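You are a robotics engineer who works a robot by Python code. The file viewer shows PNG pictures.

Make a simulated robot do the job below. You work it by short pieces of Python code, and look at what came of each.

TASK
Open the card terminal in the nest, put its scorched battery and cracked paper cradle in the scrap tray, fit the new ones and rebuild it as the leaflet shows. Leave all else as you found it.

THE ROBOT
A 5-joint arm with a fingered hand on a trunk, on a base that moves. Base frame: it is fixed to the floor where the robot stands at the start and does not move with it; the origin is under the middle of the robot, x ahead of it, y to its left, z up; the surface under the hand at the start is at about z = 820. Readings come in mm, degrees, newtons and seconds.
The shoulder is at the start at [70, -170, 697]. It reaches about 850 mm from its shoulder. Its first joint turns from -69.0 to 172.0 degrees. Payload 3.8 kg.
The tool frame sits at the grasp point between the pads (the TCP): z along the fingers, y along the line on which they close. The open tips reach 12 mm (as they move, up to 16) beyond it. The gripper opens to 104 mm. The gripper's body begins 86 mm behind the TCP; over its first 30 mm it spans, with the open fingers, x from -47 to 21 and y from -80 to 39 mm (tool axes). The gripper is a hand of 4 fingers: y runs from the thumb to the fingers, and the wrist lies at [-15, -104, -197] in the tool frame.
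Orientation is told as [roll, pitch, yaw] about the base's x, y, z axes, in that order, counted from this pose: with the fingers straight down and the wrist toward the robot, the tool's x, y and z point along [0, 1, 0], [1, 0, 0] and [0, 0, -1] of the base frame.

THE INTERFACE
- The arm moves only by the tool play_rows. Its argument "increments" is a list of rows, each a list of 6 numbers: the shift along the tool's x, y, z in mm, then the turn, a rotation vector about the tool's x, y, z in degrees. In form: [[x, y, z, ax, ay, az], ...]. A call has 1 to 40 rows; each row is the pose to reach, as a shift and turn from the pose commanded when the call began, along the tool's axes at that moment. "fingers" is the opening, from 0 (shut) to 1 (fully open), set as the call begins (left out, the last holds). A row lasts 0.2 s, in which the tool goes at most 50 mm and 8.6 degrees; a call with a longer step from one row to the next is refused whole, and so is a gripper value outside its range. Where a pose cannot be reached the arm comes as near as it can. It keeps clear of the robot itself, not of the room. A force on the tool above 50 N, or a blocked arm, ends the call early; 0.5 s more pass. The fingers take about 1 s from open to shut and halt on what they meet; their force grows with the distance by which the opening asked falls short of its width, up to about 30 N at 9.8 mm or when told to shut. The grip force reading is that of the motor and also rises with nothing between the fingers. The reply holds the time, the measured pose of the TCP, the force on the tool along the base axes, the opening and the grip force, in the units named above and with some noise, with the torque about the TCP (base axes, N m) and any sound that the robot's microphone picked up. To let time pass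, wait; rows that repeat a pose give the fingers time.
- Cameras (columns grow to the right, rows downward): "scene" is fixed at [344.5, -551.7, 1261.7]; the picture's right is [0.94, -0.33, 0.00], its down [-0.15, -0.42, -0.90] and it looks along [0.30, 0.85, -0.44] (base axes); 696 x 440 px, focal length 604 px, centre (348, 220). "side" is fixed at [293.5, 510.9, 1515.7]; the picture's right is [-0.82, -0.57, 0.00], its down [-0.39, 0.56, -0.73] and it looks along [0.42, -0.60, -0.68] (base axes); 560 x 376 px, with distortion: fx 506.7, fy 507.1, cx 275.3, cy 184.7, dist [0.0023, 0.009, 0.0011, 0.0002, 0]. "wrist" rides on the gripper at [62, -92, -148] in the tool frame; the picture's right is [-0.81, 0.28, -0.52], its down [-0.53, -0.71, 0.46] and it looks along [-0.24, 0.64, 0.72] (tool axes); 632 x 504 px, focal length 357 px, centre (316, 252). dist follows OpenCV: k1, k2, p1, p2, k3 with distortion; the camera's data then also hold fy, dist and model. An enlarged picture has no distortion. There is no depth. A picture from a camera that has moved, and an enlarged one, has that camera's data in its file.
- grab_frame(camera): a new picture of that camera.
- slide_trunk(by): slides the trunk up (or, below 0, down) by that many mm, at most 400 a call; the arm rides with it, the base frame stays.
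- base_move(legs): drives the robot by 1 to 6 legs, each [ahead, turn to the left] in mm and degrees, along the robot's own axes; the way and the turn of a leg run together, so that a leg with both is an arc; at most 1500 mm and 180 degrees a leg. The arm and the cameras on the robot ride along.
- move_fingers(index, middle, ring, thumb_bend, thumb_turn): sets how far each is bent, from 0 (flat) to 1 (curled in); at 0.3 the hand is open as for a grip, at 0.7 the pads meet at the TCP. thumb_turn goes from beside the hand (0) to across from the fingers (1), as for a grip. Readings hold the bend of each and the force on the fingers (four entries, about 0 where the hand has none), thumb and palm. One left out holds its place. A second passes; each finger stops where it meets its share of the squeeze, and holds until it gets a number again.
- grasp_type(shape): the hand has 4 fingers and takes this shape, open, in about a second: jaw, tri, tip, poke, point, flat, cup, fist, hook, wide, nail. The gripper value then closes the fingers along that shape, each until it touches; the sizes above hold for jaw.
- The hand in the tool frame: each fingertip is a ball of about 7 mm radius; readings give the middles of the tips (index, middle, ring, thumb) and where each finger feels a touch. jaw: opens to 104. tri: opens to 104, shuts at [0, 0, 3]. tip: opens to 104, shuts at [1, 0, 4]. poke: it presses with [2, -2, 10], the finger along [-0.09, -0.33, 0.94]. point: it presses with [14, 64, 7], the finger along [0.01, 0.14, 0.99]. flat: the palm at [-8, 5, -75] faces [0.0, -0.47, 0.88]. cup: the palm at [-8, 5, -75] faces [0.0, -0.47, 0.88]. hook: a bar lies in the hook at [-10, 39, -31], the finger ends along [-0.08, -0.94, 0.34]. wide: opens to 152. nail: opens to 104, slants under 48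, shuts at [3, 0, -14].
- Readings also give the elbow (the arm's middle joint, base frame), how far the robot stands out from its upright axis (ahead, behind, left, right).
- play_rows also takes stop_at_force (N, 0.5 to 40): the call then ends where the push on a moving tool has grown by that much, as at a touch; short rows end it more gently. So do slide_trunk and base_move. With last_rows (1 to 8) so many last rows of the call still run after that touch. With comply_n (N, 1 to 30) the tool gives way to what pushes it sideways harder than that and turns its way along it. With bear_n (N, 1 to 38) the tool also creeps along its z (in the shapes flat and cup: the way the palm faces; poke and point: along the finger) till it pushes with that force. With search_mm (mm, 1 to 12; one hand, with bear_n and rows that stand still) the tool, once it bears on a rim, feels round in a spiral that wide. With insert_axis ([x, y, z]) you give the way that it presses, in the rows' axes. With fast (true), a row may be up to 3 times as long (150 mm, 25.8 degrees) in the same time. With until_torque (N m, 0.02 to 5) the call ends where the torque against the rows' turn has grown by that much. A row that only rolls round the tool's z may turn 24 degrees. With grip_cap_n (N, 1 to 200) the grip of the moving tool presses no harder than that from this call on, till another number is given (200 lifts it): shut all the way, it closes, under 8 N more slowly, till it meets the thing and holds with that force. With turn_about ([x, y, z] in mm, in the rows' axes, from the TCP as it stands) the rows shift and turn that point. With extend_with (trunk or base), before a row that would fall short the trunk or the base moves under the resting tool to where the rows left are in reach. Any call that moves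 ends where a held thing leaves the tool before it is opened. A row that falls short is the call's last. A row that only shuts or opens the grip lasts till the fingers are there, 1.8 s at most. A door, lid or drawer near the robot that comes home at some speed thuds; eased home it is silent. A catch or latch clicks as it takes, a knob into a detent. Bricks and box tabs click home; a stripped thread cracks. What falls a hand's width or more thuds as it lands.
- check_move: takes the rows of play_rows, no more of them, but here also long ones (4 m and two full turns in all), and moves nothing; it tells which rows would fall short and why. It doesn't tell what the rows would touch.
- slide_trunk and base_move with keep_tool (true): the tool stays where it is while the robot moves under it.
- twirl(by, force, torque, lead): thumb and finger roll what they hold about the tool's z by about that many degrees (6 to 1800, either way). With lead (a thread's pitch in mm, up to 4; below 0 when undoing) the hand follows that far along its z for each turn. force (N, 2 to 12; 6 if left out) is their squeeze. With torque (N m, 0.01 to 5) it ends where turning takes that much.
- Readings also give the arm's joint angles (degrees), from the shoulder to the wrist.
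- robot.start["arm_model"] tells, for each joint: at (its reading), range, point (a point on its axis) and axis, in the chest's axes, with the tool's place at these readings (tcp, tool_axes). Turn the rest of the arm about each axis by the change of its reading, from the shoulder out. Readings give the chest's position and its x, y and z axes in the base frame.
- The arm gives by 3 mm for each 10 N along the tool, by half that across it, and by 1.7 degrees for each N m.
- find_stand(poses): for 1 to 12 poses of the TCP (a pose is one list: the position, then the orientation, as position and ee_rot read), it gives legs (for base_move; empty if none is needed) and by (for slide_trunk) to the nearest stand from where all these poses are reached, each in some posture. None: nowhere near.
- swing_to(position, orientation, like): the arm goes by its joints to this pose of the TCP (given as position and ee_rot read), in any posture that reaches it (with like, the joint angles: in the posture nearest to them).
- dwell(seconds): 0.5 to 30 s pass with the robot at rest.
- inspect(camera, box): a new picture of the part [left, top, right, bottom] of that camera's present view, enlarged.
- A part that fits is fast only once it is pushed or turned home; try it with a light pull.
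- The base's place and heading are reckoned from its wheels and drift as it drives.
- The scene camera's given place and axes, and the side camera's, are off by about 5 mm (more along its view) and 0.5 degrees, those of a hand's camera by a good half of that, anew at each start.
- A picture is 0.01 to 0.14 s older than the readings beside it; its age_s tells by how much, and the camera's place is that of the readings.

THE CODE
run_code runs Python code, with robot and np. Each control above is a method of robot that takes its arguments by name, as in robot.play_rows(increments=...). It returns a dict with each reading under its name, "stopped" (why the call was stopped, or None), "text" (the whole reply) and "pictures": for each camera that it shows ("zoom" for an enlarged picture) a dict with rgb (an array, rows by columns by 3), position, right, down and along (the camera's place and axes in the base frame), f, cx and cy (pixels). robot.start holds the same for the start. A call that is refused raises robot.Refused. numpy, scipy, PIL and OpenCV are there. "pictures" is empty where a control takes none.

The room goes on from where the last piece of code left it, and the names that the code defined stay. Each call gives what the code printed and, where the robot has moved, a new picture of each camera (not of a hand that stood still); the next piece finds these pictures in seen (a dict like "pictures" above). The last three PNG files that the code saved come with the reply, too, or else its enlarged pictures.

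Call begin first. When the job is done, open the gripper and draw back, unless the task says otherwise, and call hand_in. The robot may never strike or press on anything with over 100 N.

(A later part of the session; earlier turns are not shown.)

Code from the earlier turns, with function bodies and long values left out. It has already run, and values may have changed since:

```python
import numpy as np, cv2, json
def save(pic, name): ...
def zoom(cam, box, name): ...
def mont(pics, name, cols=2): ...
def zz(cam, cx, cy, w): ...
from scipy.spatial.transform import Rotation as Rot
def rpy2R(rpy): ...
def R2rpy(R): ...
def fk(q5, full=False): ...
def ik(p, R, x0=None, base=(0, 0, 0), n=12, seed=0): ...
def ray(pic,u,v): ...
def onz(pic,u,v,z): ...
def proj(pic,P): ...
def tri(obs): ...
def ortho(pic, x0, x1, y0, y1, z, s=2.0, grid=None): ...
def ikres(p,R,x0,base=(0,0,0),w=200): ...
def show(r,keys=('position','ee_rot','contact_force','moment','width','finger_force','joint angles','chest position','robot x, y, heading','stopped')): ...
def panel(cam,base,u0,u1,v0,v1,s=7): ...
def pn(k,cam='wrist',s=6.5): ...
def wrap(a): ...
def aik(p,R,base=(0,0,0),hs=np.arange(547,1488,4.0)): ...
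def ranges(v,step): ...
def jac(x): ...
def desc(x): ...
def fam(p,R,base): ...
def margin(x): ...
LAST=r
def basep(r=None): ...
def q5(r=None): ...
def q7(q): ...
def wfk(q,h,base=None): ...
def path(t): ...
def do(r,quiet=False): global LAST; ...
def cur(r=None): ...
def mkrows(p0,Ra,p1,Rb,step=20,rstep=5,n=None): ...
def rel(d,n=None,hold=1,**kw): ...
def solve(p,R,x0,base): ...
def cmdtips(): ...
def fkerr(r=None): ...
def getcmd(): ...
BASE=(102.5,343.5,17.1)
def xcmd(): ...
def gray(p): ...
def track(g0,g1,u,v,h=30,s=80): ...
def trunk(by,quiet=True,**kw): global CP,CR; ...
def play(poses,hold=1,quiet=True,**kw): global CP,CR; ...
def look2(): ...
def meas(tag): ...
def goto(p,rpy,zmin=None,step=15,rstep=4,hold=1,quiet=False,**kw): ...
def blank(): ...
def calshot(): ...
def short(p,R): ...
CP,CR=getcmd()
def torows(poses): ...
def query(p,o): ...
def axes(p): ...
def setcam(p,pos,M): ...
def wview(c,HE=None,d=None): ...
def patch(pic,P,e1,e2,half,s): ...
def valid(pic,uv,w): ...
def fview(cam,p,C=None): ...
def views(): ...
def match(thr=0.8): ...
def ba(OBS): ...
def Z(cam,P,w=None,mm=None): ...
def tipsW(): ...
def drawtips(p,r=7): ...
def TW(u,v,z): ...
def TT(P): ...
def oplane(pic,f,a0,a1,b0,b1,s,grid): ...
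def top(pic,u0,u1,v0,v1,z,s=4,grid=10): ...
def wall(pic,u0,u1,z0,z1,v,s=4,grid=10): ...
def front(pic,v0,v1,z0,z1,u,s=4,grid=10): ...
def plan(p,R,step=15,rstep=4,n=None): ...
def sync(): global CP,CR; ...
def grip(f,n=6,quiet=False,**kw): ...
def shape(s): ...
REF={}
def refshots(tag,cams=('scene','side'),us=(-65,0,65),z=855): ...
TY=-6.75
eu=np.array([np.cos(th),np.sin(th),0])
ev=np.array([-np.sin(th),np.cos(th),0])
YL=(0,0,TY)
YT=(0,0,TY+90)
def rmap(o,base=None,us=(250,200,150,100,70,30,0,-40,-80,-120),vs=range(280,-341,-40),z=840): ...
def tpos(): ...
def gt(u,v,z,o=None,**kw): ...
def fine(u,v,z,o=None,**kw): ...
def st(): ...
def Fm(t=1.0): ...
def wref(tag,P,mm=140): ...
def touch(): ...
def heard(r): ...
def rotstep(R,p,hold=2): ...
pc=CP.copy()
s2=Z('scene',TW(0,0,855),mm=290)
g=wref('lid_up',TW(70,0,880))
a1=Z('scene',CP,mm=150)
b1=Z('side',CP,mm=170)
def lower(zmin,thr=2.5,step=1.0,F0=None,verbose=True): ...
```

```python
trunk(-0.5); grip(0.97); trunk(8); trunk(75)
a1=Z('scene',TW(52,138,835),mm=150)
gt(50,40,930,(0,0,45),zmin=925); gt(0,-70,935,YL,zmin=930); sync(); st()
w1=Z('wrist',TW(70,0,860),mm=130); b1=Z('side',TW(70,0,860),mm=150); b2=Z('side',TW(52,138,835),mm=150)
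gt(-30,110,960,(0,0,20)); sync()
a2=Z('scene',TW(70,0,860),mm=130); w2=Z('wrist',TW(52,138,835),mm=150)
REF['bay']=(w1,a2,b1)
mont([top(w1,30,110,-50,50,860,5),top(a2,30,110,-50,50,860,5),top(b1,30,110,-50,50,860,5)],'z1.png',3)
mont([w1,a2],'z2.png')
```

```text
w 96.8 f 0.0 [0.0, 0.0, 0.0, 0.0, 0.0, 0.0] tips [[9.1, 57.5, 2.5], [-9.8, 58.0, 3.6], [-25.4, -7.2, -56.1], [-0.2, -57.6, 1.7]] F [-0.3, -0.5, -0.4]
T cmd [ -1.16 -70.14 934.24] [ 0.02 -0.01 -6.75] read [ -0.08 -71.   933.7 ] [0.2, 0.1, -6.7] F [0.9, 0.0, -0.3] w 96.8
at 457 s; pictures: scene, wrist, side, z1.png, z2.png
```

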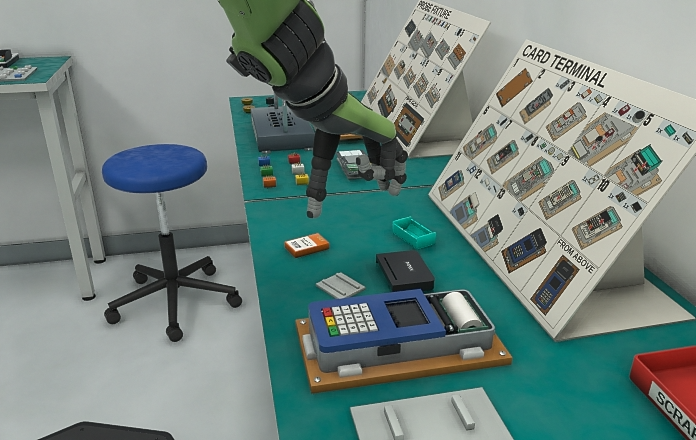

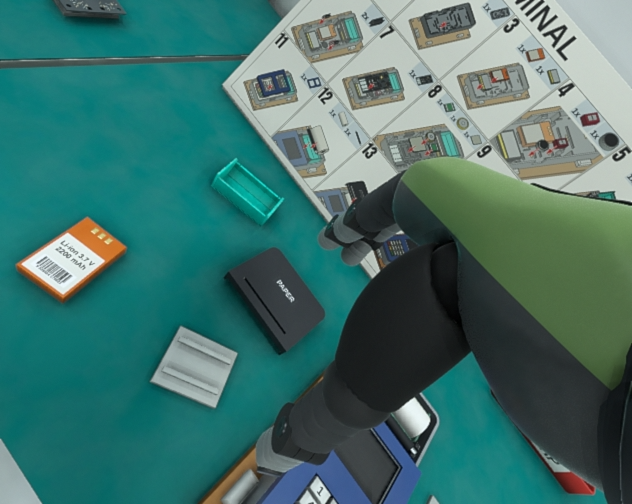

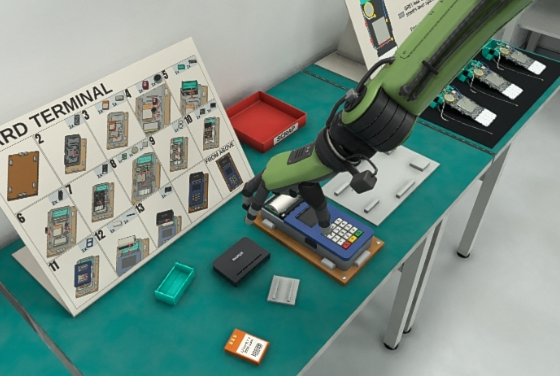

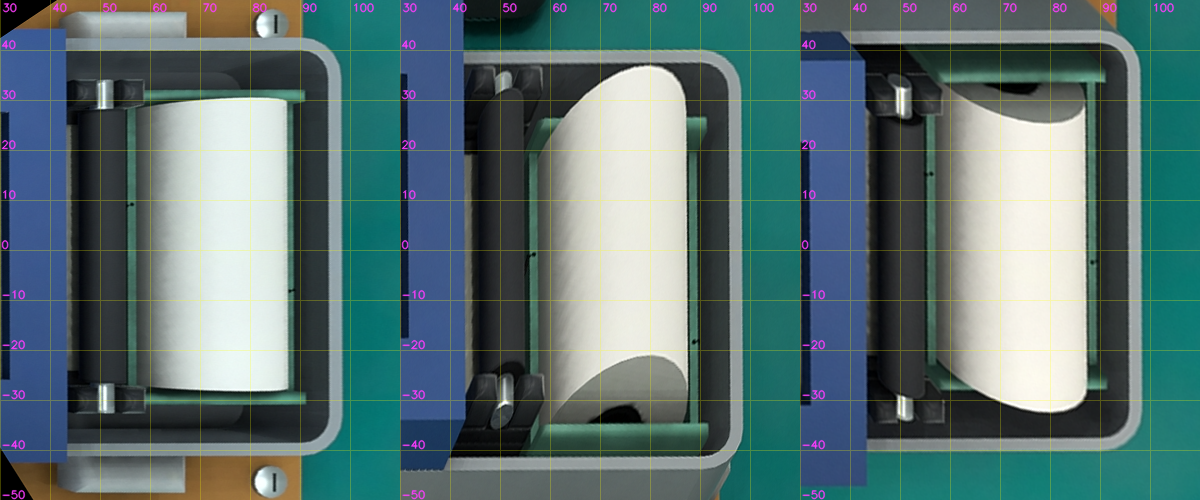

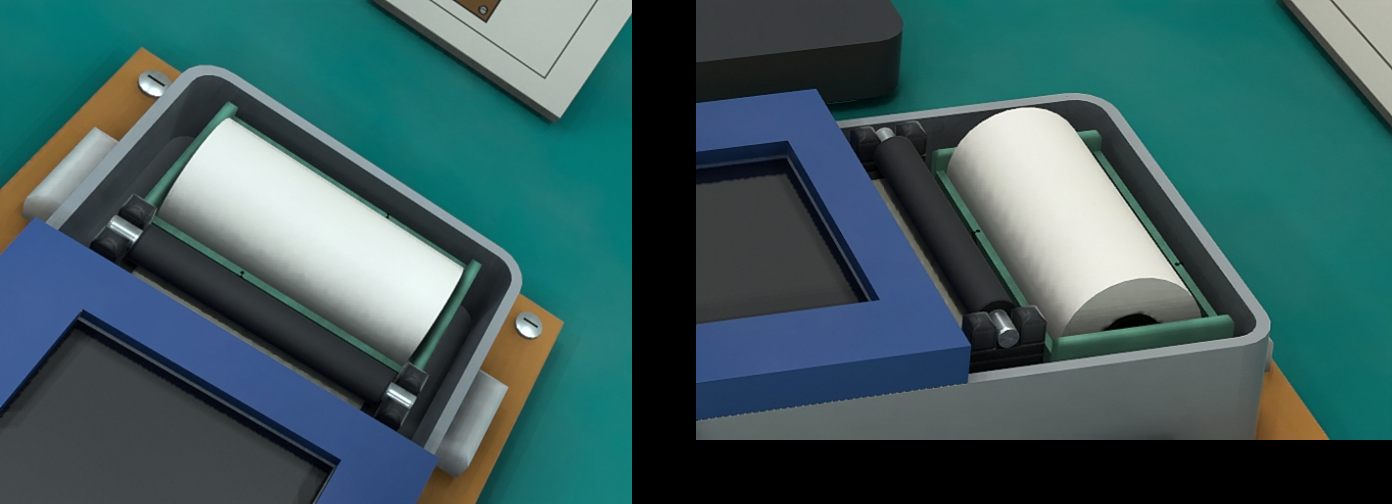

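```python
def T3(*obs):
    P,e=tri(obs); return TT(P).round(1),np.round(e,1)
w1,a2,b1=REF['bay']
print('cradle rear-left',T3((w1,233,103),(a2,404,131)),'rear-right',T3((w1,481,263),(a2,538,317)))
print('crack front',T3((w1,242,272),(a2,281,232)),'crack rear',T3((w1,388,215),(a2,483,264)))
def multi(pics,u0,u1,v0,v1,zs,s=6,grid=5):
    return [top(p,u0,u1,v0,v1,z,s,grid) for z in zs for p in pics]
mont([wall(a2,35,105,840,880,-29.5,8,5),wall(b1,35,105,840,880,29.5,8,5),wall(a2,35,105,840,880,-34,8,5),wall(b1,35,105,840,880,34,8,5)],'z1.png',2)
nc=[Z('wrist',TW(100,243,832),mm=120),Z('scene',TW(100,243,832),mm=120),Z('side',TW(100,243,832),mm=130)]
mont(nc,'z2.png',2)
```

```text
cradle rear-left (array([ 94.6,  31.9, 855.9]), array([0., 0.])) rear-right (array([ 94.7, -30.8, 856.1]), array([0.1, 0.1]))
crack front (array([ 61.4,   9.9, 851.9]), array([0.3, 0.3])) crack rear (array([ 94.6,  -7.9, 852.2]), array([0.2, 0.2]))
at 457 s; pictures: z1.png, z2.png
```

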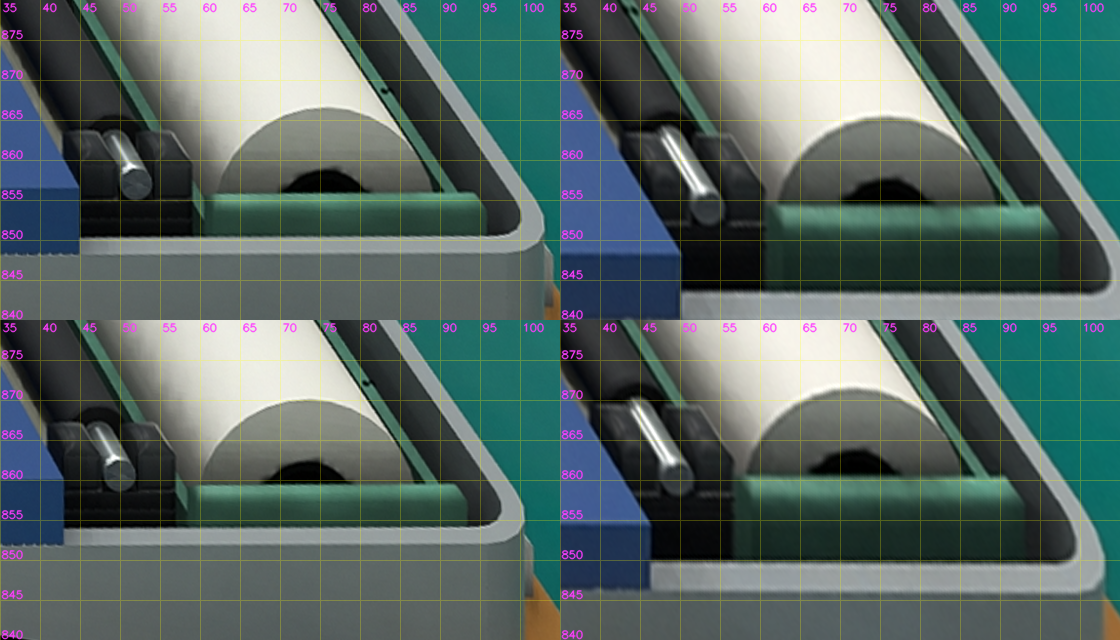

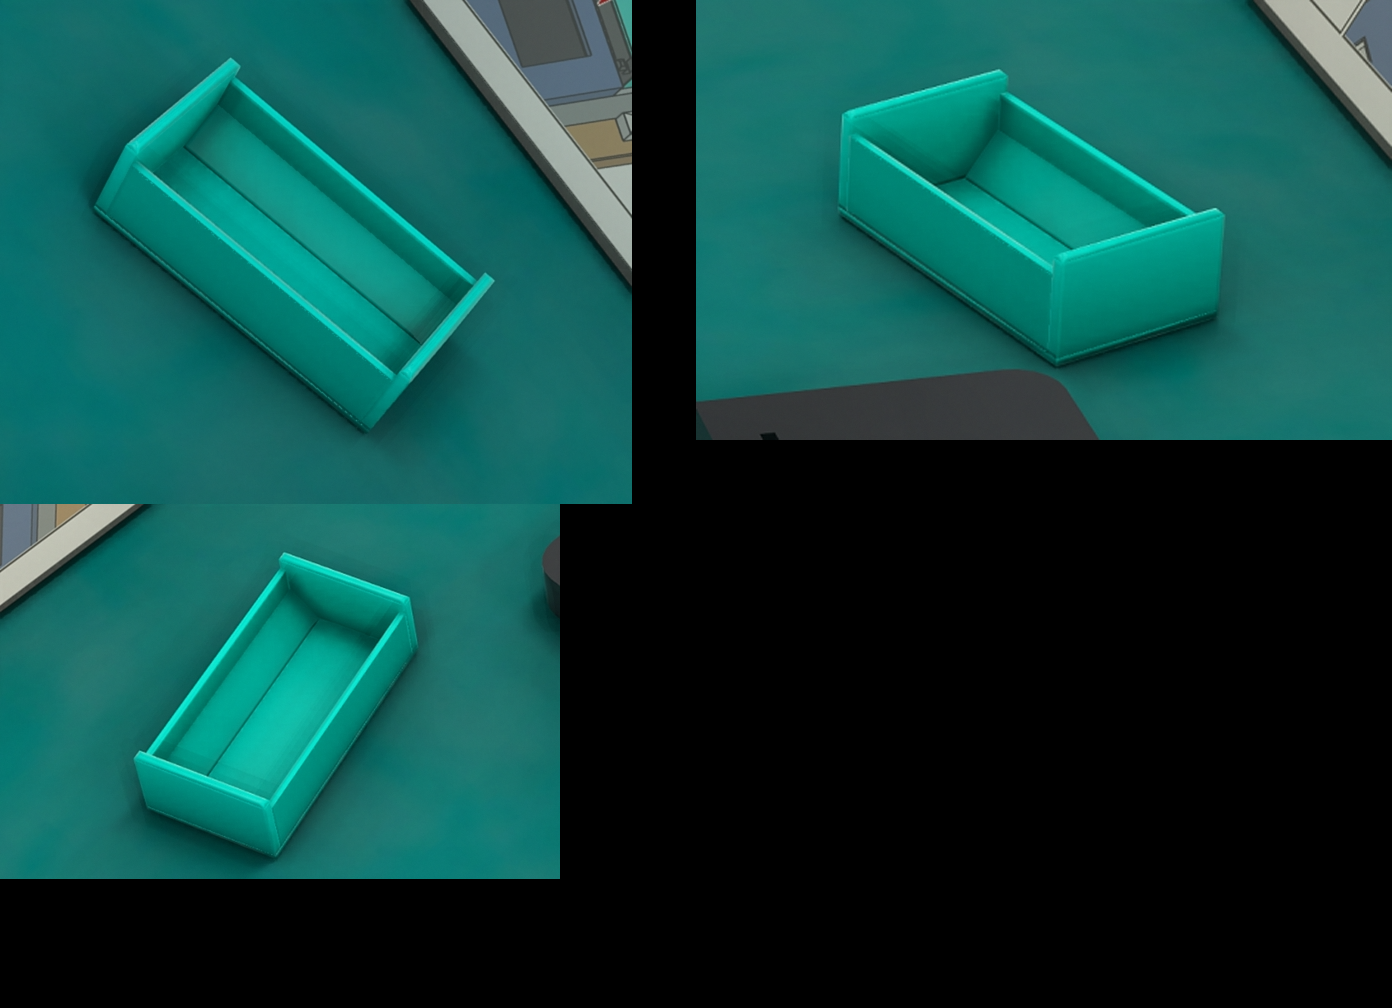

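```python
rs=[Z('wrist',TW(-40,130,824),mm=110),Z('scene',TW(-40,130,824),mm=110),Z('side',TW(-40,130,824),mm=120)]
mont([top(p,-80,0,90,170,827,4.8,10) for p in rs],'z1.png',3)
print('nc', T3((nc[0],234,59),(nc[1],304,70),(nc[2],136,249)),T3((nc[0],494,279),(nc[1],528,215),(nc[2],283,50)),T3((nc[0],367,432),(nc[1],359,365)),T3((nc[0],95,210),(nc[1],143,212),(nc[2],276,353)))
for yw in (100,109,115):
    for u,v in ((-40,130),(76,0),(0,80)):
        s=fam(TW(u,v,850),rpy2R((0,0,yw)),BASE); print(yw,u,v,None if s is None else desc(s))
```

```text
nc (array([103.2, 280. , 843.1]), array([0.5, 0.2, 0.5])) (array([123.7, 220.4, 842. ]), array([0.2, 0.1, 0.1])) (array([ 91.6, 209.7, 822.5]), array([0., 0.])) (array([ 71.1, 269.7, 823. ]), array([0.4, 0.1, 0.3]))
100 -40 130 [ -59.79  119.48   93.5    39.81   46.71 1231.84] dh/dxy [-1.   -0.14] dh/drpy [-3.6  -1.32 -0.44] dq/dmm 0.20 elbow [ 229.29 -465.01 1290.42]
100 76 0 [ -57.47  121.56   47.17   87.32   49.59 1074.61] dh/dxy [-2.95  2.06] dh/drpy [-14.51  -5.3   -2.22] dq/dmm 0.43 elbow [ 235.74 -458.76 1145.29]
100 0 80 [ -60.65  118.68   79.64   53.26   45.61 1212.74] dh/dxy [-1.14  0.2 ] dh/drpy [-4.9  -1.58 -0.54] dq/dmm 0.21 elbow [ 226.55 -467.31 1266.92]
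109 -40 130 [ -61.83  123.27   90.97   45.04   40.99 1229.29] dh/dxy [-1.04 -0.15] dh/drpy [-4.02 -1.57 -0.11] dq/dmm 0.20 elbow [ 248.18 -453.31 1291.23]
109 76 0 [ -60.33  124.46   41.81   95.03   42.71 1058.16] dh/dxy [-3.75  2.68] dh/drpy [-18.32  -7.37  -1.34] dq/dmm 0.54 elbow [ 251.58 -449.39 1127.64]
109 0 80 [ -63.17  122.17   76.82   58.46   39.41 1209.88] dh/dxy [-1.19  0.2 ] dh/drpy [-5.34 -1.83 -0.08] dq/dmm 0.22 elbow [ 244.67 -456.84 1265.15]
115 -40 130 [ -63.47  125.85   89.27   48.07   36.98 1229.5 ] dh/dxy [-1.06 -0.17] dh/drpy [-4.26 -1.71  0.19] dq/dmm 0.20 elbow [ 261.14 -444.64 1291.94]
115 76 0 [ -62.91  126.27   38.29   99.38   37.6  1052.92] dh/dxy [-4.26  3.1 ] dh/drpy [-20.55  -8.81  -0.37] dq/dmm 0.61 elbow [ 262.3  -443.19 1118.13]
115 0 80 [ -65.2   124.53   74.92   61.43   35.05 1210.53] dh/dxy [-1.21  0.2 ] dh/drpy [-5.57 -1.96  0.3 ] dq/dmm 0.22 elbow [ 257.12 -449.16 1264.49]
at 457 s; pictures: z1.png
```

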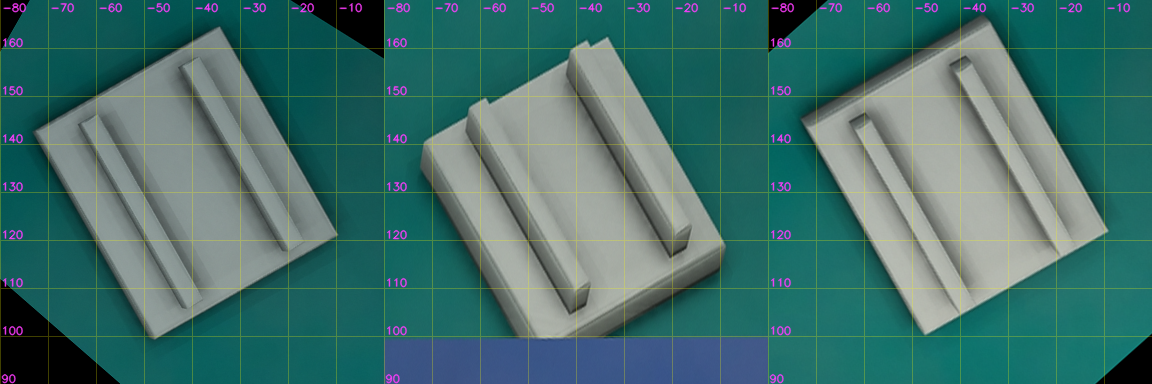

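```python
shape('tip'); grip(0.62)
fine(76,0.7,885,YT,zmin=925)
trunk(-14.5,stop_at_force=4); st(); grip(0.555); 
F0=Fm(1); lower(867,thr=2,step=1.2,F0=F0); print(touch())
grip(0,grip_cap_n=4); print(Fm(1),touch())
mont([drawtips(Z('scene',TW(76,0,865),mm=120)),drawtips(Z('side',TW(76,0,865),mm=140))],'z1.png')
```

```text
w 64.6 f 0.1 [0.0, 0.0, 0.1, 0.1, 0.0, 0.0] tips [[0.1, 38.6, 3.7], [-8.7, -3.2, -47.8], [-25.4, -7.2, -56.1], [0.1, -40.4, 2.3]] F [-0.3, -0.7, -0.6]
T cmd [ 75.59   0.71 885.01] [ 0.02  0.03 83.24] read [ 75.82  -0.09 886.2 ] [-0.2, -0.2, 83.0] F [-0.1, 0.2, 0.4] w 64.6 
T cmd [ 75.59   0.71 870.51] [ 0.02  0.03 83.24] read [ 75.83   0.62 870.8 ] [-0.2, -0.1, 83.0] F [0.7, -0.1, -0.9] w 64.6 
w 57.2 f 0.0 [0.1, 0.1, 0.0, 0.0, 0.1, 0.1] tips [[-0.3, 34.2, 4.2], [-9.0, -4.4, -47.3], [-24.8, -6.2, -55.1], [0.2, -37.0, 2.6]] F [0.8, 0.4, -0.9]
  z 869.3 [-0.6  0.   1.6] [-0.02, 0.02, -0.01]
  z 868.1 [-0.3 -1.   1.1] [0.0, 0.0, 0.0]
  z 867.0 [-1.1  1.2  3.1] [-0.06, -0.01, -0.04]
 [-, -, -, [3.9, -40.9, 11.8]]
w 52.2 f 3.8 [3.4, 0.0, 0.1, 0.0, 3.6, 0.0] tips [[-1.1, 31.6, 4.8], [-9.6, -3.3, -54.8], [-25.8, -5.7, -61.5], [0.3, -34.7, 3.5]] F [1.1, -0.7, 0.7]
[1.5 0.3 1.2]  [[0.1, 26.9, 4.6], -, -, [-0.2, -29.8, 4.3]]
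at 484 s; pictures: scene, wrist, side, z1.png
```

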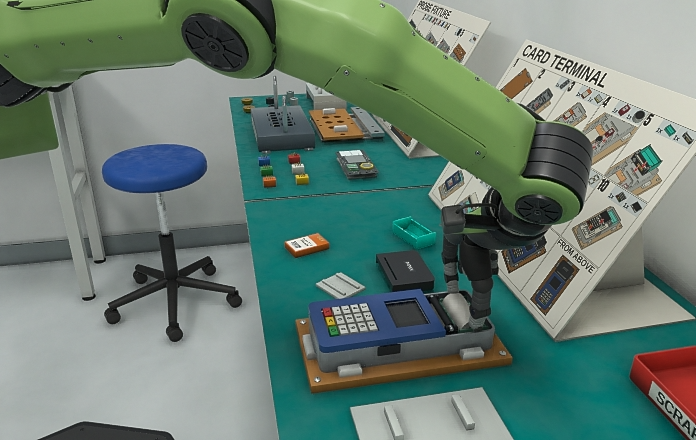

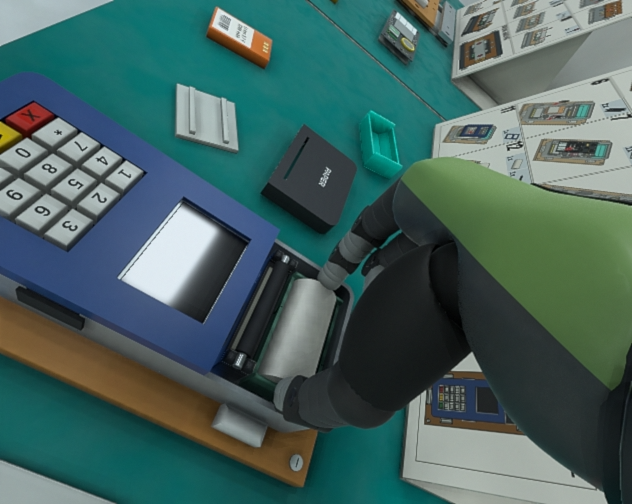

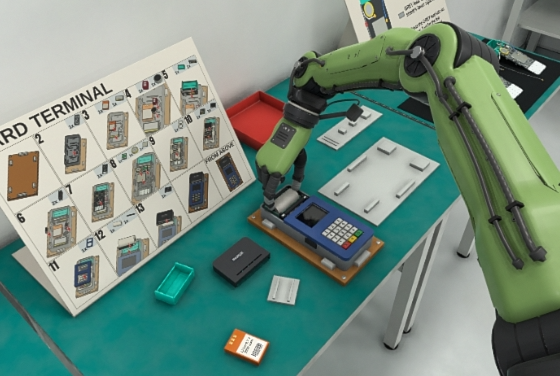

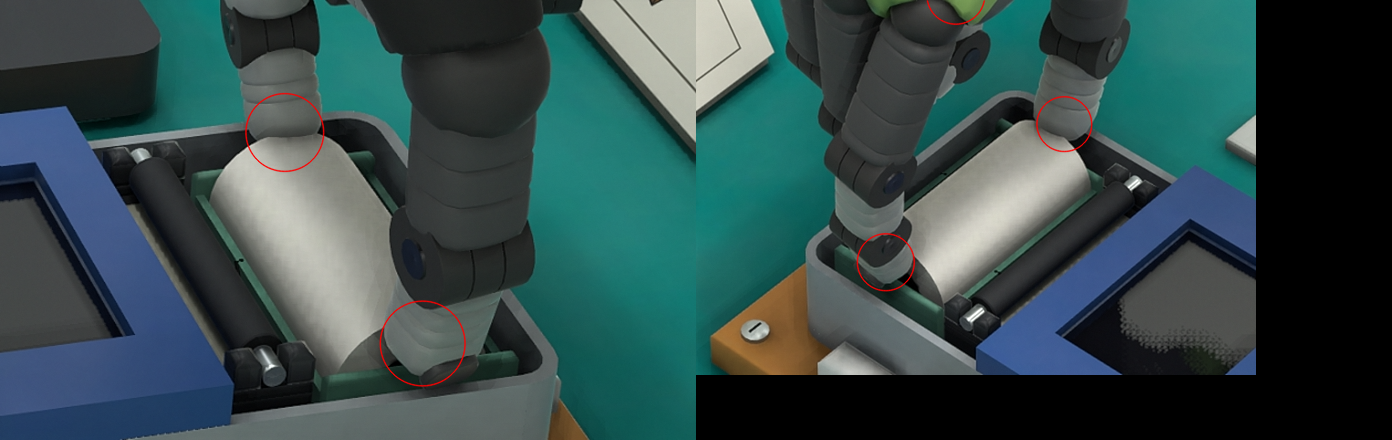

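```python
trunk(5,stop_at_force=4); print(Fm(0.5),touch())
trunk(15,stop_at_force=4); print(Fm(0.5),touch())
g=wref('roll_up',TW(76,0,872))
if LAST['width']>48 and not LAST['stopped']:
    trunk(30); fine(-41,131.8,880,(0,0,TY+90+29.7),zmin=915); print(touch())
    trunk(-15)
mont([g['sc'],g['sd'],Z('scene',CP-[0,0,20],mm=130),Z('side',CP-[0,0,20],mm=150)],'z1.png')
```

```text
[-0.5  2.3  2.4]  [[0.7, 25.1, 4.9], -, -, [-2.1, -31.4, 11.3]]
position [672.1, -39.9, 876.8] | ee_rot [0.1, -0.2, 83.1] | contact_force [-0.3, 3.3, 1.8] | moment [0.06, 0.0, 0.01] | width 37.3 | finger_force 4.4 | joint [-54.0, 115.9, 0.0, 56.8, 0.0, 71.1, 60.9] | chest [102.6, 345.1, 1142.6] | robot [103.7, 342.3, 17.3] | stopped the held thing left the tool; the commanded pose is now the measured one
[1.7 3.4 1.5]  [[-0.1, 16.2, 5.5], -, -, [2.2, -23.4, 10.5]]
at 488 s; pictures: scene, wrist, side, z1.png
```

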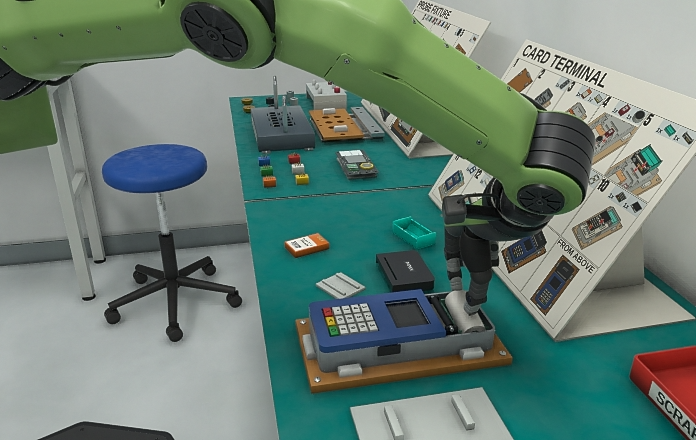

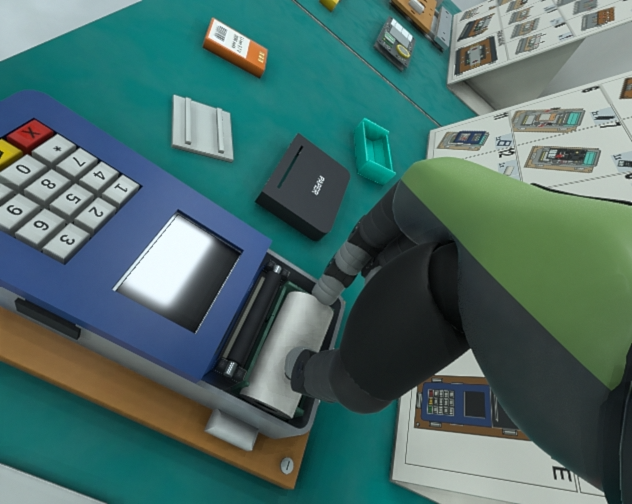

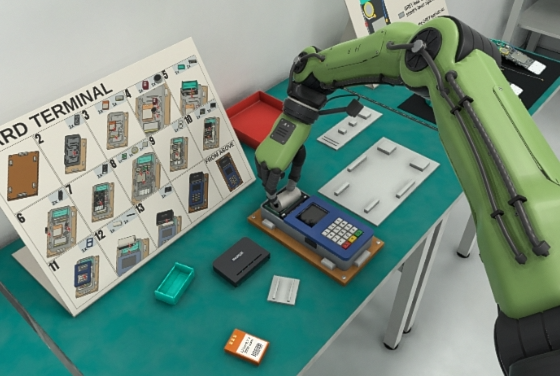

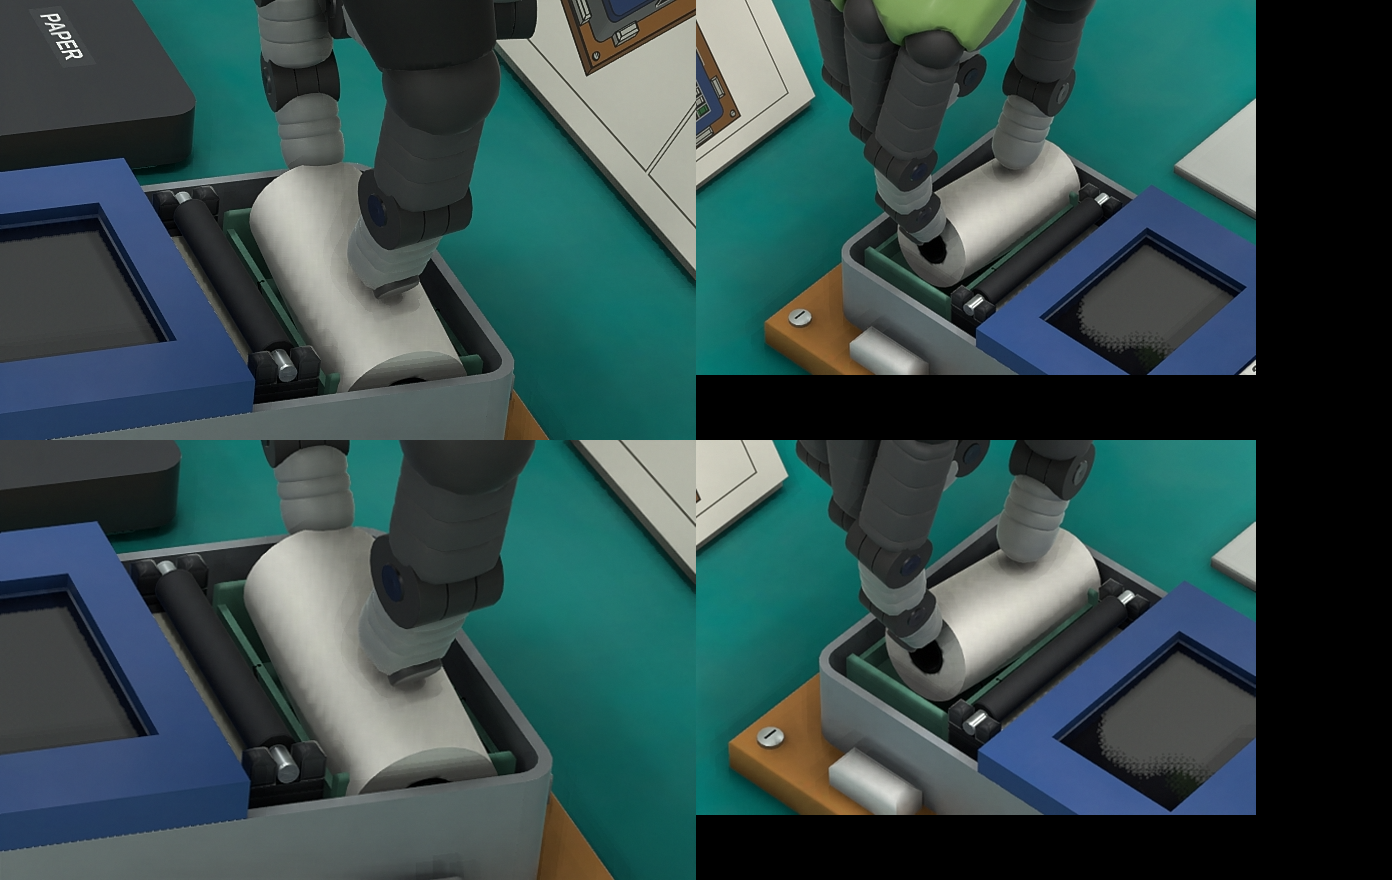

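```python
grip(0.42); trunk(2); grip(0.55); trunk(10); grip(0.6,quiet=True); trunk(40)
gt(60,-50,930,(0,0,45)); sync()
def survey(P,mm=130): return [Z('wrist',P,mm=mm),Z('scene',P,mm=mm),Z('side',P,mm=mm*1.15)]
sv=survey(TW(72,0,858)); mont(sv,'z1.png',2)
```

```text
w 44.0 f 0.1 [0.1, 0.0, 0.0, 0.0, 0.1, 0.1] tips [[0.5, 29.0, 4.1], [-9.4, -4.1, -47.2], [-24.2, -6.9, -55.0], [0.3, -30.0, 3.1]] F [-0.2, -0.2, -0.4]
w 54.7 f 0.1 [0.0, 0.0, 0.0, 0.0, 0.1, 0.1] tips [[-0.1, 35.5, 3.6], [-9.4, -4.1, -47.2], [-24.2, -6.9, -55.0], [-0.7, -36.6, 3.2]] F [0.8, -0.1, 0.9]
at 503 s; pictures: scene, wrist, side, z1.png
```

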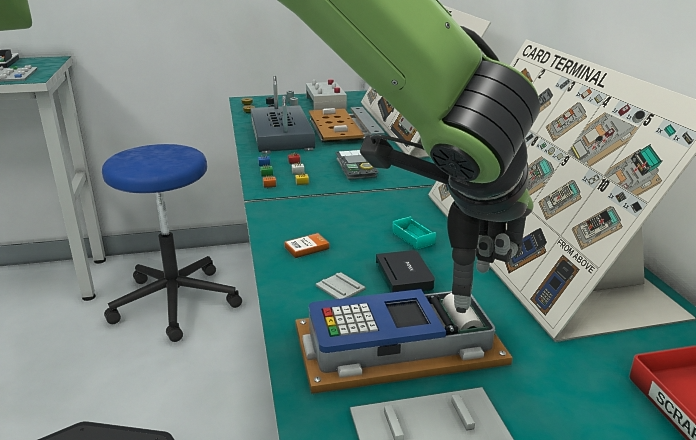

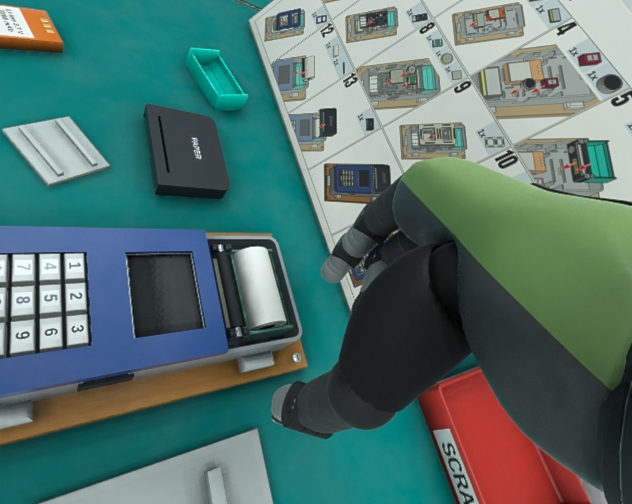

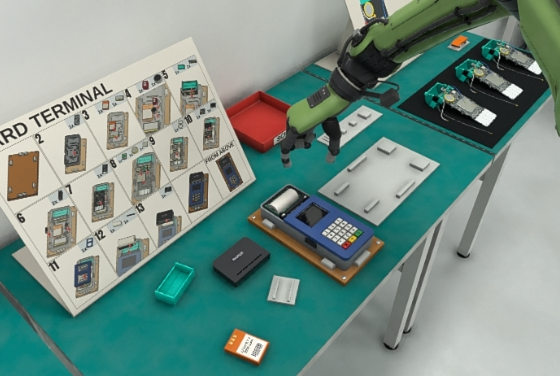

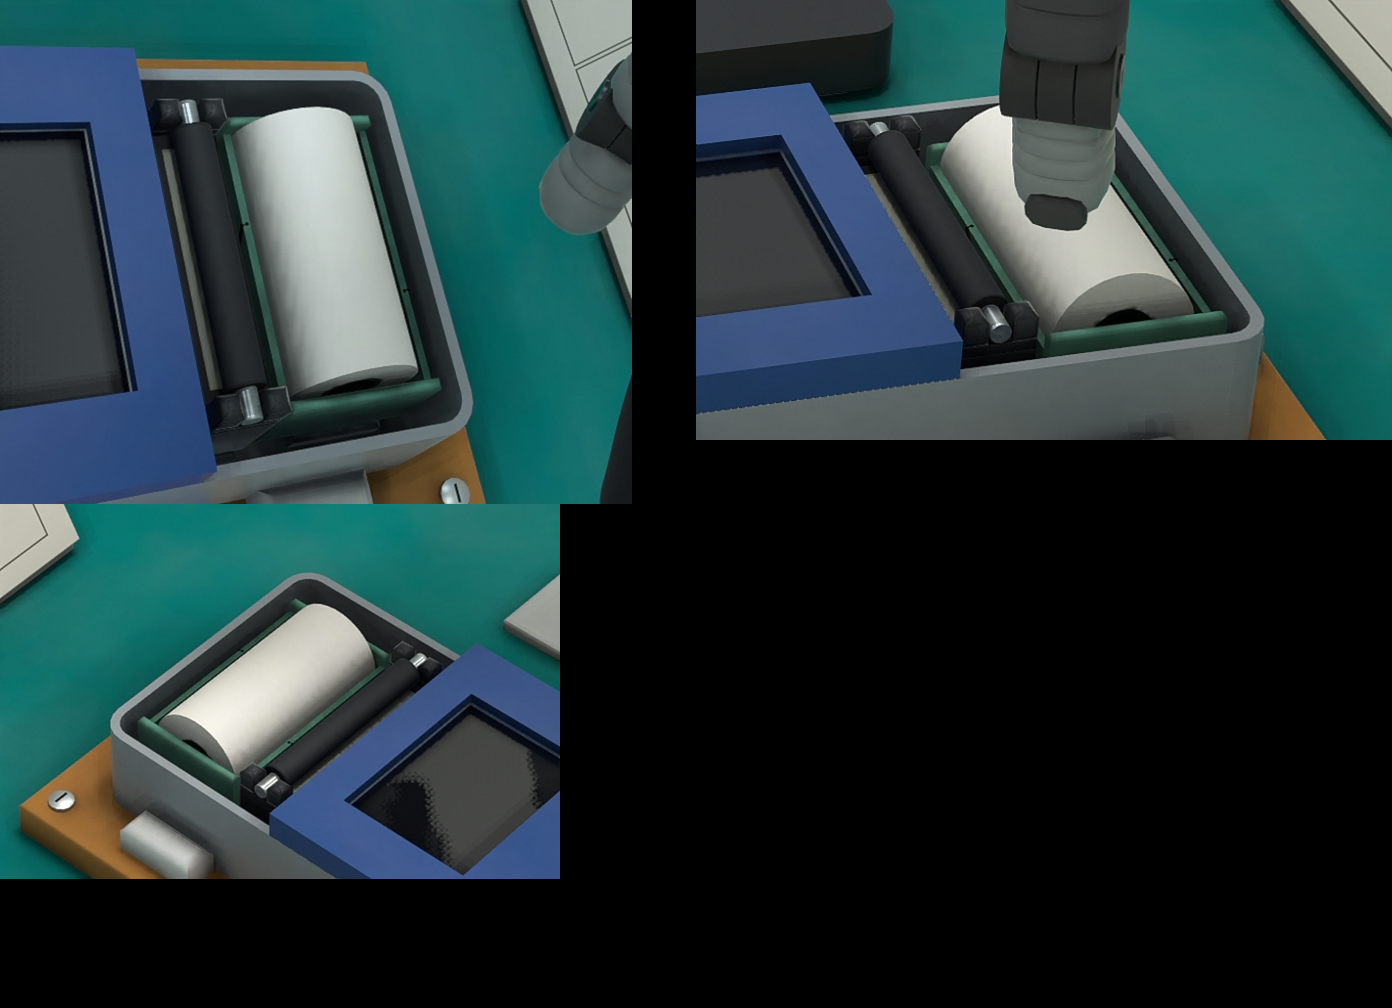

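```python
def ori(yaw=0,ru=0,rv=0):
    """yaw relative to the terminal; ru, rv: tilts about the terminal's u and v axes"""
    return Rot.from_rotvec(np.radians(ru)*eu+np.radians(rv)*ev).as_matrix()@rpy2R((0,0,TY+yaw))
OT1=ori(90,1.1)
grip(0.6,quiet=True)
fine(76,0.7,885,OT1,zmin=915)
trunk(-14.5,stop_at_force=4); st(); grip(0.525); 
F0=Fm(1); lower(863.6,thr=4,step=1.2,F0=F0); print(touch())
grip(0,grip_cap_n=4); print(Fm(1),touch())
trunk(3); print(Fm(0.5),touch(),LAST['width'])
trunk(3); print(Fm(0.5),touch(),LAST['width'])
mont([drawtips(Z('scene',TW(76,0,865),mm=120)),drawtips(Z('side',TW(76,0,865),mm=140))],'z1.png')
```

```text
T cmd [ 75.65   0.71 885.09] [-0.03 -1.08 83.24] read [ 75.93   0.63 884.8 ] [-0.2, -0.9, 83.1] F [-0.7, 0.4, -0.3] w 61.4 
T cmd [ 75.65   0.71 870.59] [-0.03 -1.08 83.24] read [ 76.81   0.03 870.6 ] [-0.2, -0.9, 83.1] F [-0.6, -0.3, -0.1] w 61.4 
w 54.8 f 0.0 [0.0, 0.1, 0.1, 0.0, 0.0, 0.0] tips [[-0.3, 33.6, 4.9], [-9.4, -4.1, -47.2], [-25.2, -7.2, -56.3], [0.6, -35.9, 2.4]] F [-0.2, 1.0, 0.3]
  z 869.4 [ 0.4  0.5 -0.4] [-0.01, -0.02, 0.01]
  z 868.2 [0.5 0.6 0.2] [-0.01, 0.01, -0.03]
  z 867.0 [ 0.1  0.  -0.5] [0.0, -0.01, 0.02]
  z 865.8 [ 0.5 -0.3  1.9] [0.02, 0.01, -0.01]
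  z 864.6 [0.7 0.1 3.3] [0.01, -0.02, 0.03]
  z 863.6 [-0.3 -0.8  3.7] [0.02, 0.01, 0.0]
 [[2.3, 34.2, 7.3], -, -, [2.4, -32.8, 5.0]]
w 53.0 f 4.1 [4.0, 0.0, 0.0, 0.0, 3.8, 0.0] tips [[-0.5, 33.2, 4.7], [-9.3, -3.7, -53.4], [-24.8, -5.7, -63.2], [0.2, -33.7, 2.9]] F [-1.4, 0.1, 3.9]
[0.3 0.  4. ]  [[-0.1, 28.7, 4.9], -, -, [-0.2, -27.8, 2.7]]
[0.3 0.  0.4]  [[0.4, 29.1, 4.1], -, -, [0.6, -27.7, 3.0]] 53.5
[ 1.1  0.3 -0.6]  [[0.0, 29.0, 3.1], -, -, [0.5, -28.3, 3.6]] 53.5
at 530 s; pictures: scene, wrist, side, z1.png
```

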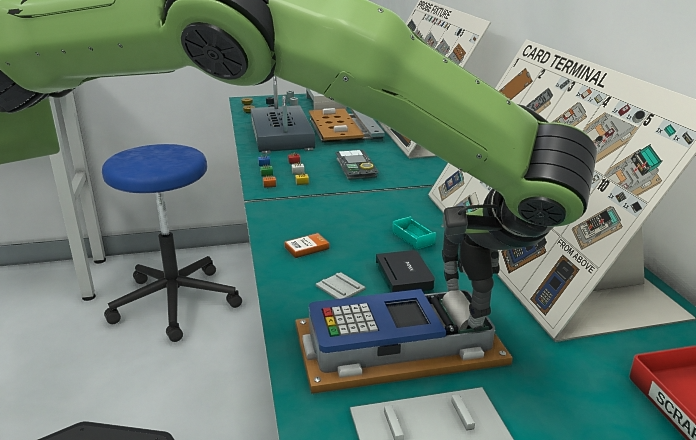

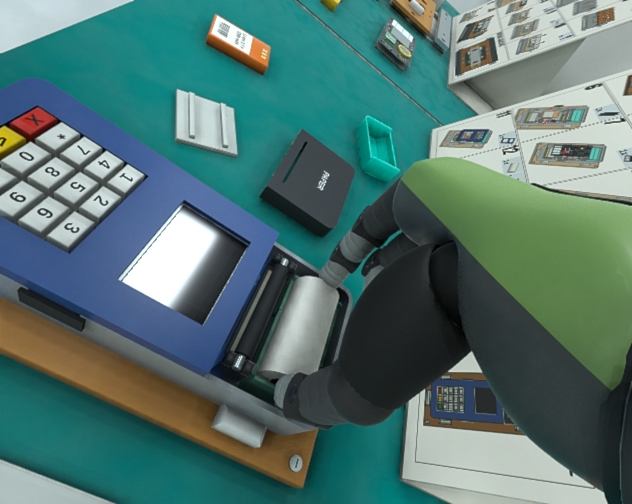

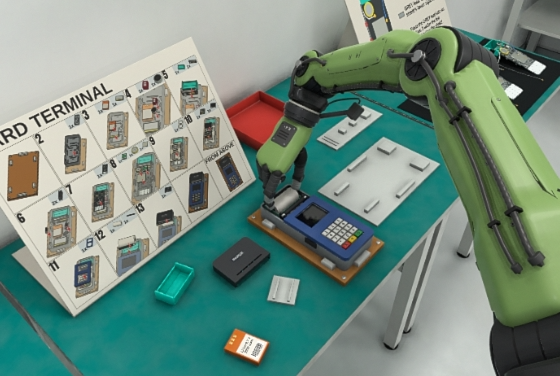

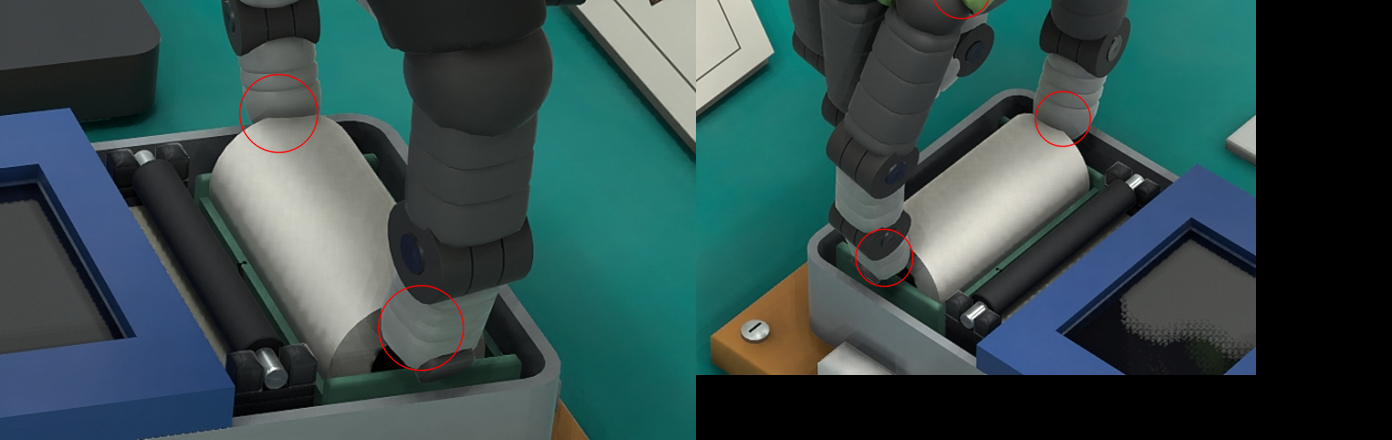

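```python
trunk(40); print(touch(),LAST['width'])
assert LAST['width']>48 and not LAST['stopped']
OR=ori(90+29.7)
fine(-41,131.8,875,OR,zmin=910); print(touch(),LAST['width'])
trunk(-18); a1=Z('scene',CP-[0,0,15],mm=130); b1=Z('side',CP-[0,0,15],mm=150)
lower(848,thr=1.8,step=1.2)
mont([a1,b1,Z('scene',CP-[0,0,15],mm=130),Z('side',CP-[0,0,15],mm=150)],'z1.png')
```

```text
[[0.2, 29.2, 4.1], -, -, [0.5, -28.2, 3.7]] 53.5
T cmd [-41.13 131.92 874.74] [  0.02  -0.02 112.96] read [-40.61 133.66 875.4 ] [-0.1, -0.1, 113.1] F [0.0, 0.4, 0.2] w 53.1 
 [[-0.4, 28.9, 3.9], -, -, [0.7, -27.3, 3.0]] 53.1
  z 855.5 [-0.3  0.8  0.2] [-0.01, 0.01, -0.01]
  z 854.3 [0.7 0.8 0.7] [0.0, 0.0, 0.0]
  z 853.1 [-0.2 -0.4  1.3] [0.0, 0.01, -0.02]
  z 851.9 [-0.2  0.7  1.9] [-0.01, 0.03, -0.01]
at 548 s; pictures: scene, wrist, side, z1.png
```

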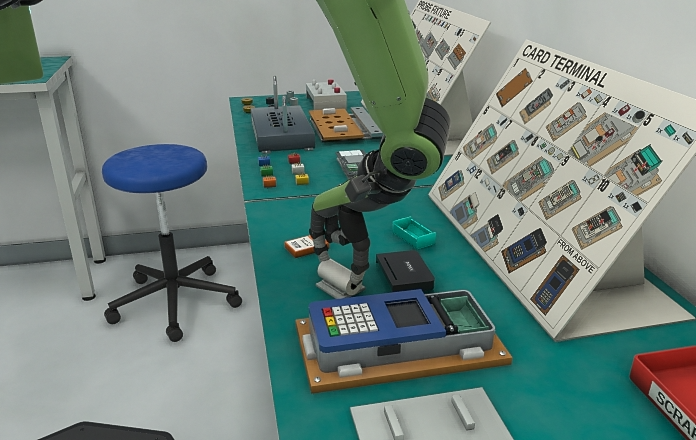

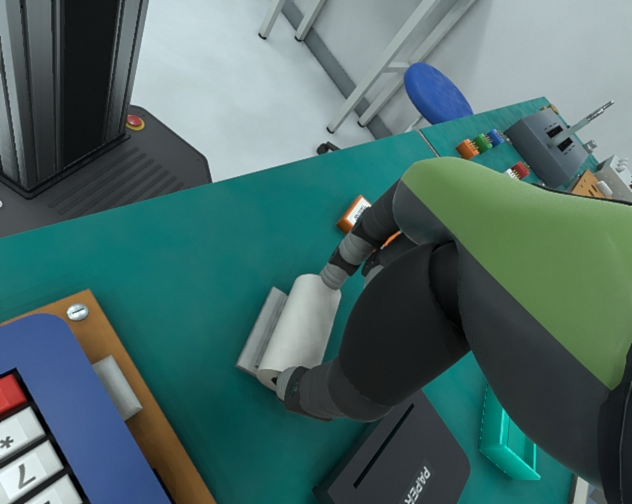

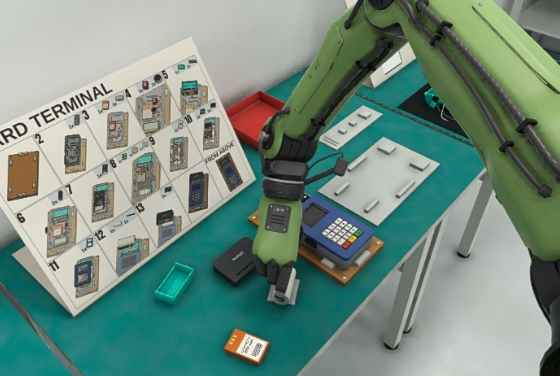

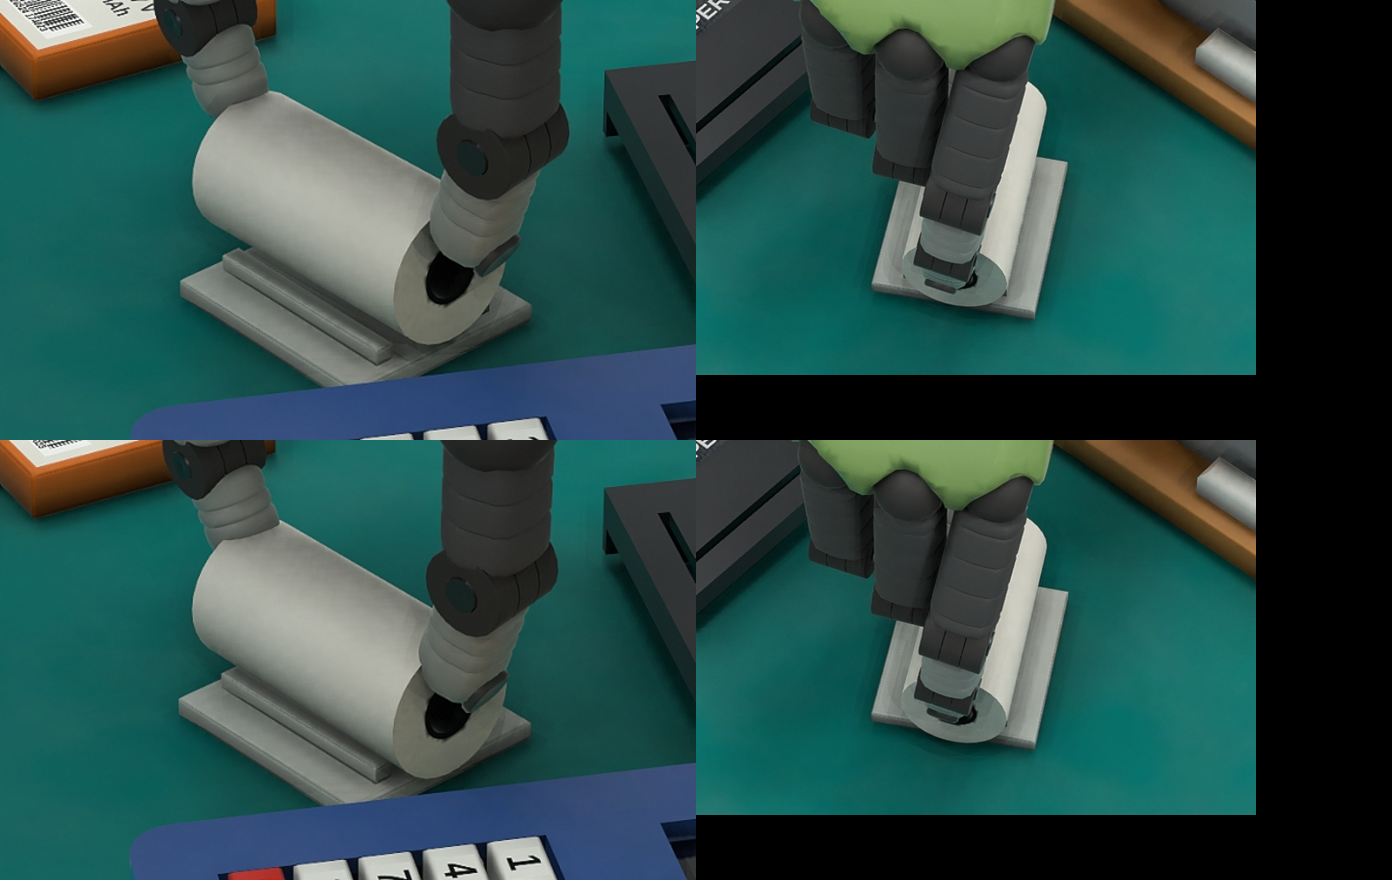

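```python
grip(0.68); trunk(70)
ov=Z('side',TW(-5,-210,828),mm=330)
mont([top(ov,-100,100,-350,-70,833,3,10)],'z1.png',1)
need={'cover':(-28,0,90),'bat':(10,10,90),'r1':(-10,-128,90),'r2':(-10,-212,90),'r3':(-10,-297,90),'crad':(77,0,90),'batL':(0,0,0),'keyL':(-58,0,0),'cradL':(70,0,0)}
res=[]
for thh in range(9,46,4):
    for bx in range(0,220,20):
        for by in range(100,340,20):
            base=(bx,by,thh); ok={}
            for k,v in need.items():
                s=fam(TW(v[0],v[1],845),ori(v[2]),base)
                if s is not None and margin(s)>0.5: ok[k]=s
                elif k in('cover','bat','r1','r2'): break
            else:
                m=min(margin(ok[k]) for k in ('cover','bat','r1','r2'))
                c=max(np.abs(np.linalg.inv(jac(ok[k]))[5,:2]).max() for k in ok if k[0]=='r')
                res.append((len(ok),round(float(m),1),round(float(c),1),base,[k for k in need if k not in ok]))
res.sort(key=lambda a:(-a[0],-a[1]))
for a in res[:16]: print(a)
```

```text
w 71.7 f 0.0 [0.0, 0.1, 0.1, 0.1, 0.0, 0.0] tips [[0.1, 41.2, 3.7], [-8.6, -4.6, -47.0], [-24.8, -7.0, -56.2], [0.1, -42.9, 2.9]] F [-0.1, 0.5, -0.3]
(9, 1.2, 2.5, (140, 240, 9), [])
(9, 1.0, 10.1, (140, 260, 9), [])
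(9, 1.0, 4.1, (120, 240, 13), [])
(8, 5.2, 7.9, (60, 280, 17), ['r3'])
(8, 3.8, 5.6, (120, 320, 9), ['r3'])
(8, 3.5, 7.0, (60, 280, 21), ['r3'])
(8, 3.3, 3.5, (100, 300, 13), ['r3'])
(8, 3.0, 2.3, (120, 300, 9), ['r3'])
(8, 2.9, 4.4, (120, 240, 9), ['crad'])
(8, 2.9, 2.9, (80, 280, 17), ['r3'])
(8, 2.8, 1.6, (120, 280, 9), ['r3'])
(8, 2.8, 3.1, (100, 220, 13), ['cradL'])
(8, 2.7, 1.2, (120, 260, 9), ['r3'])
(8, 2.7, 2.0, (100, 280, 13), ['r3'])
(8, 2.6, 1.5, (100, 260, 13), ['r3'])
(8, 2.6, 8.7, (80, 220, 17), ['cradL'])
at 552 s; pictures: scene, wrist, side, z1.png
```

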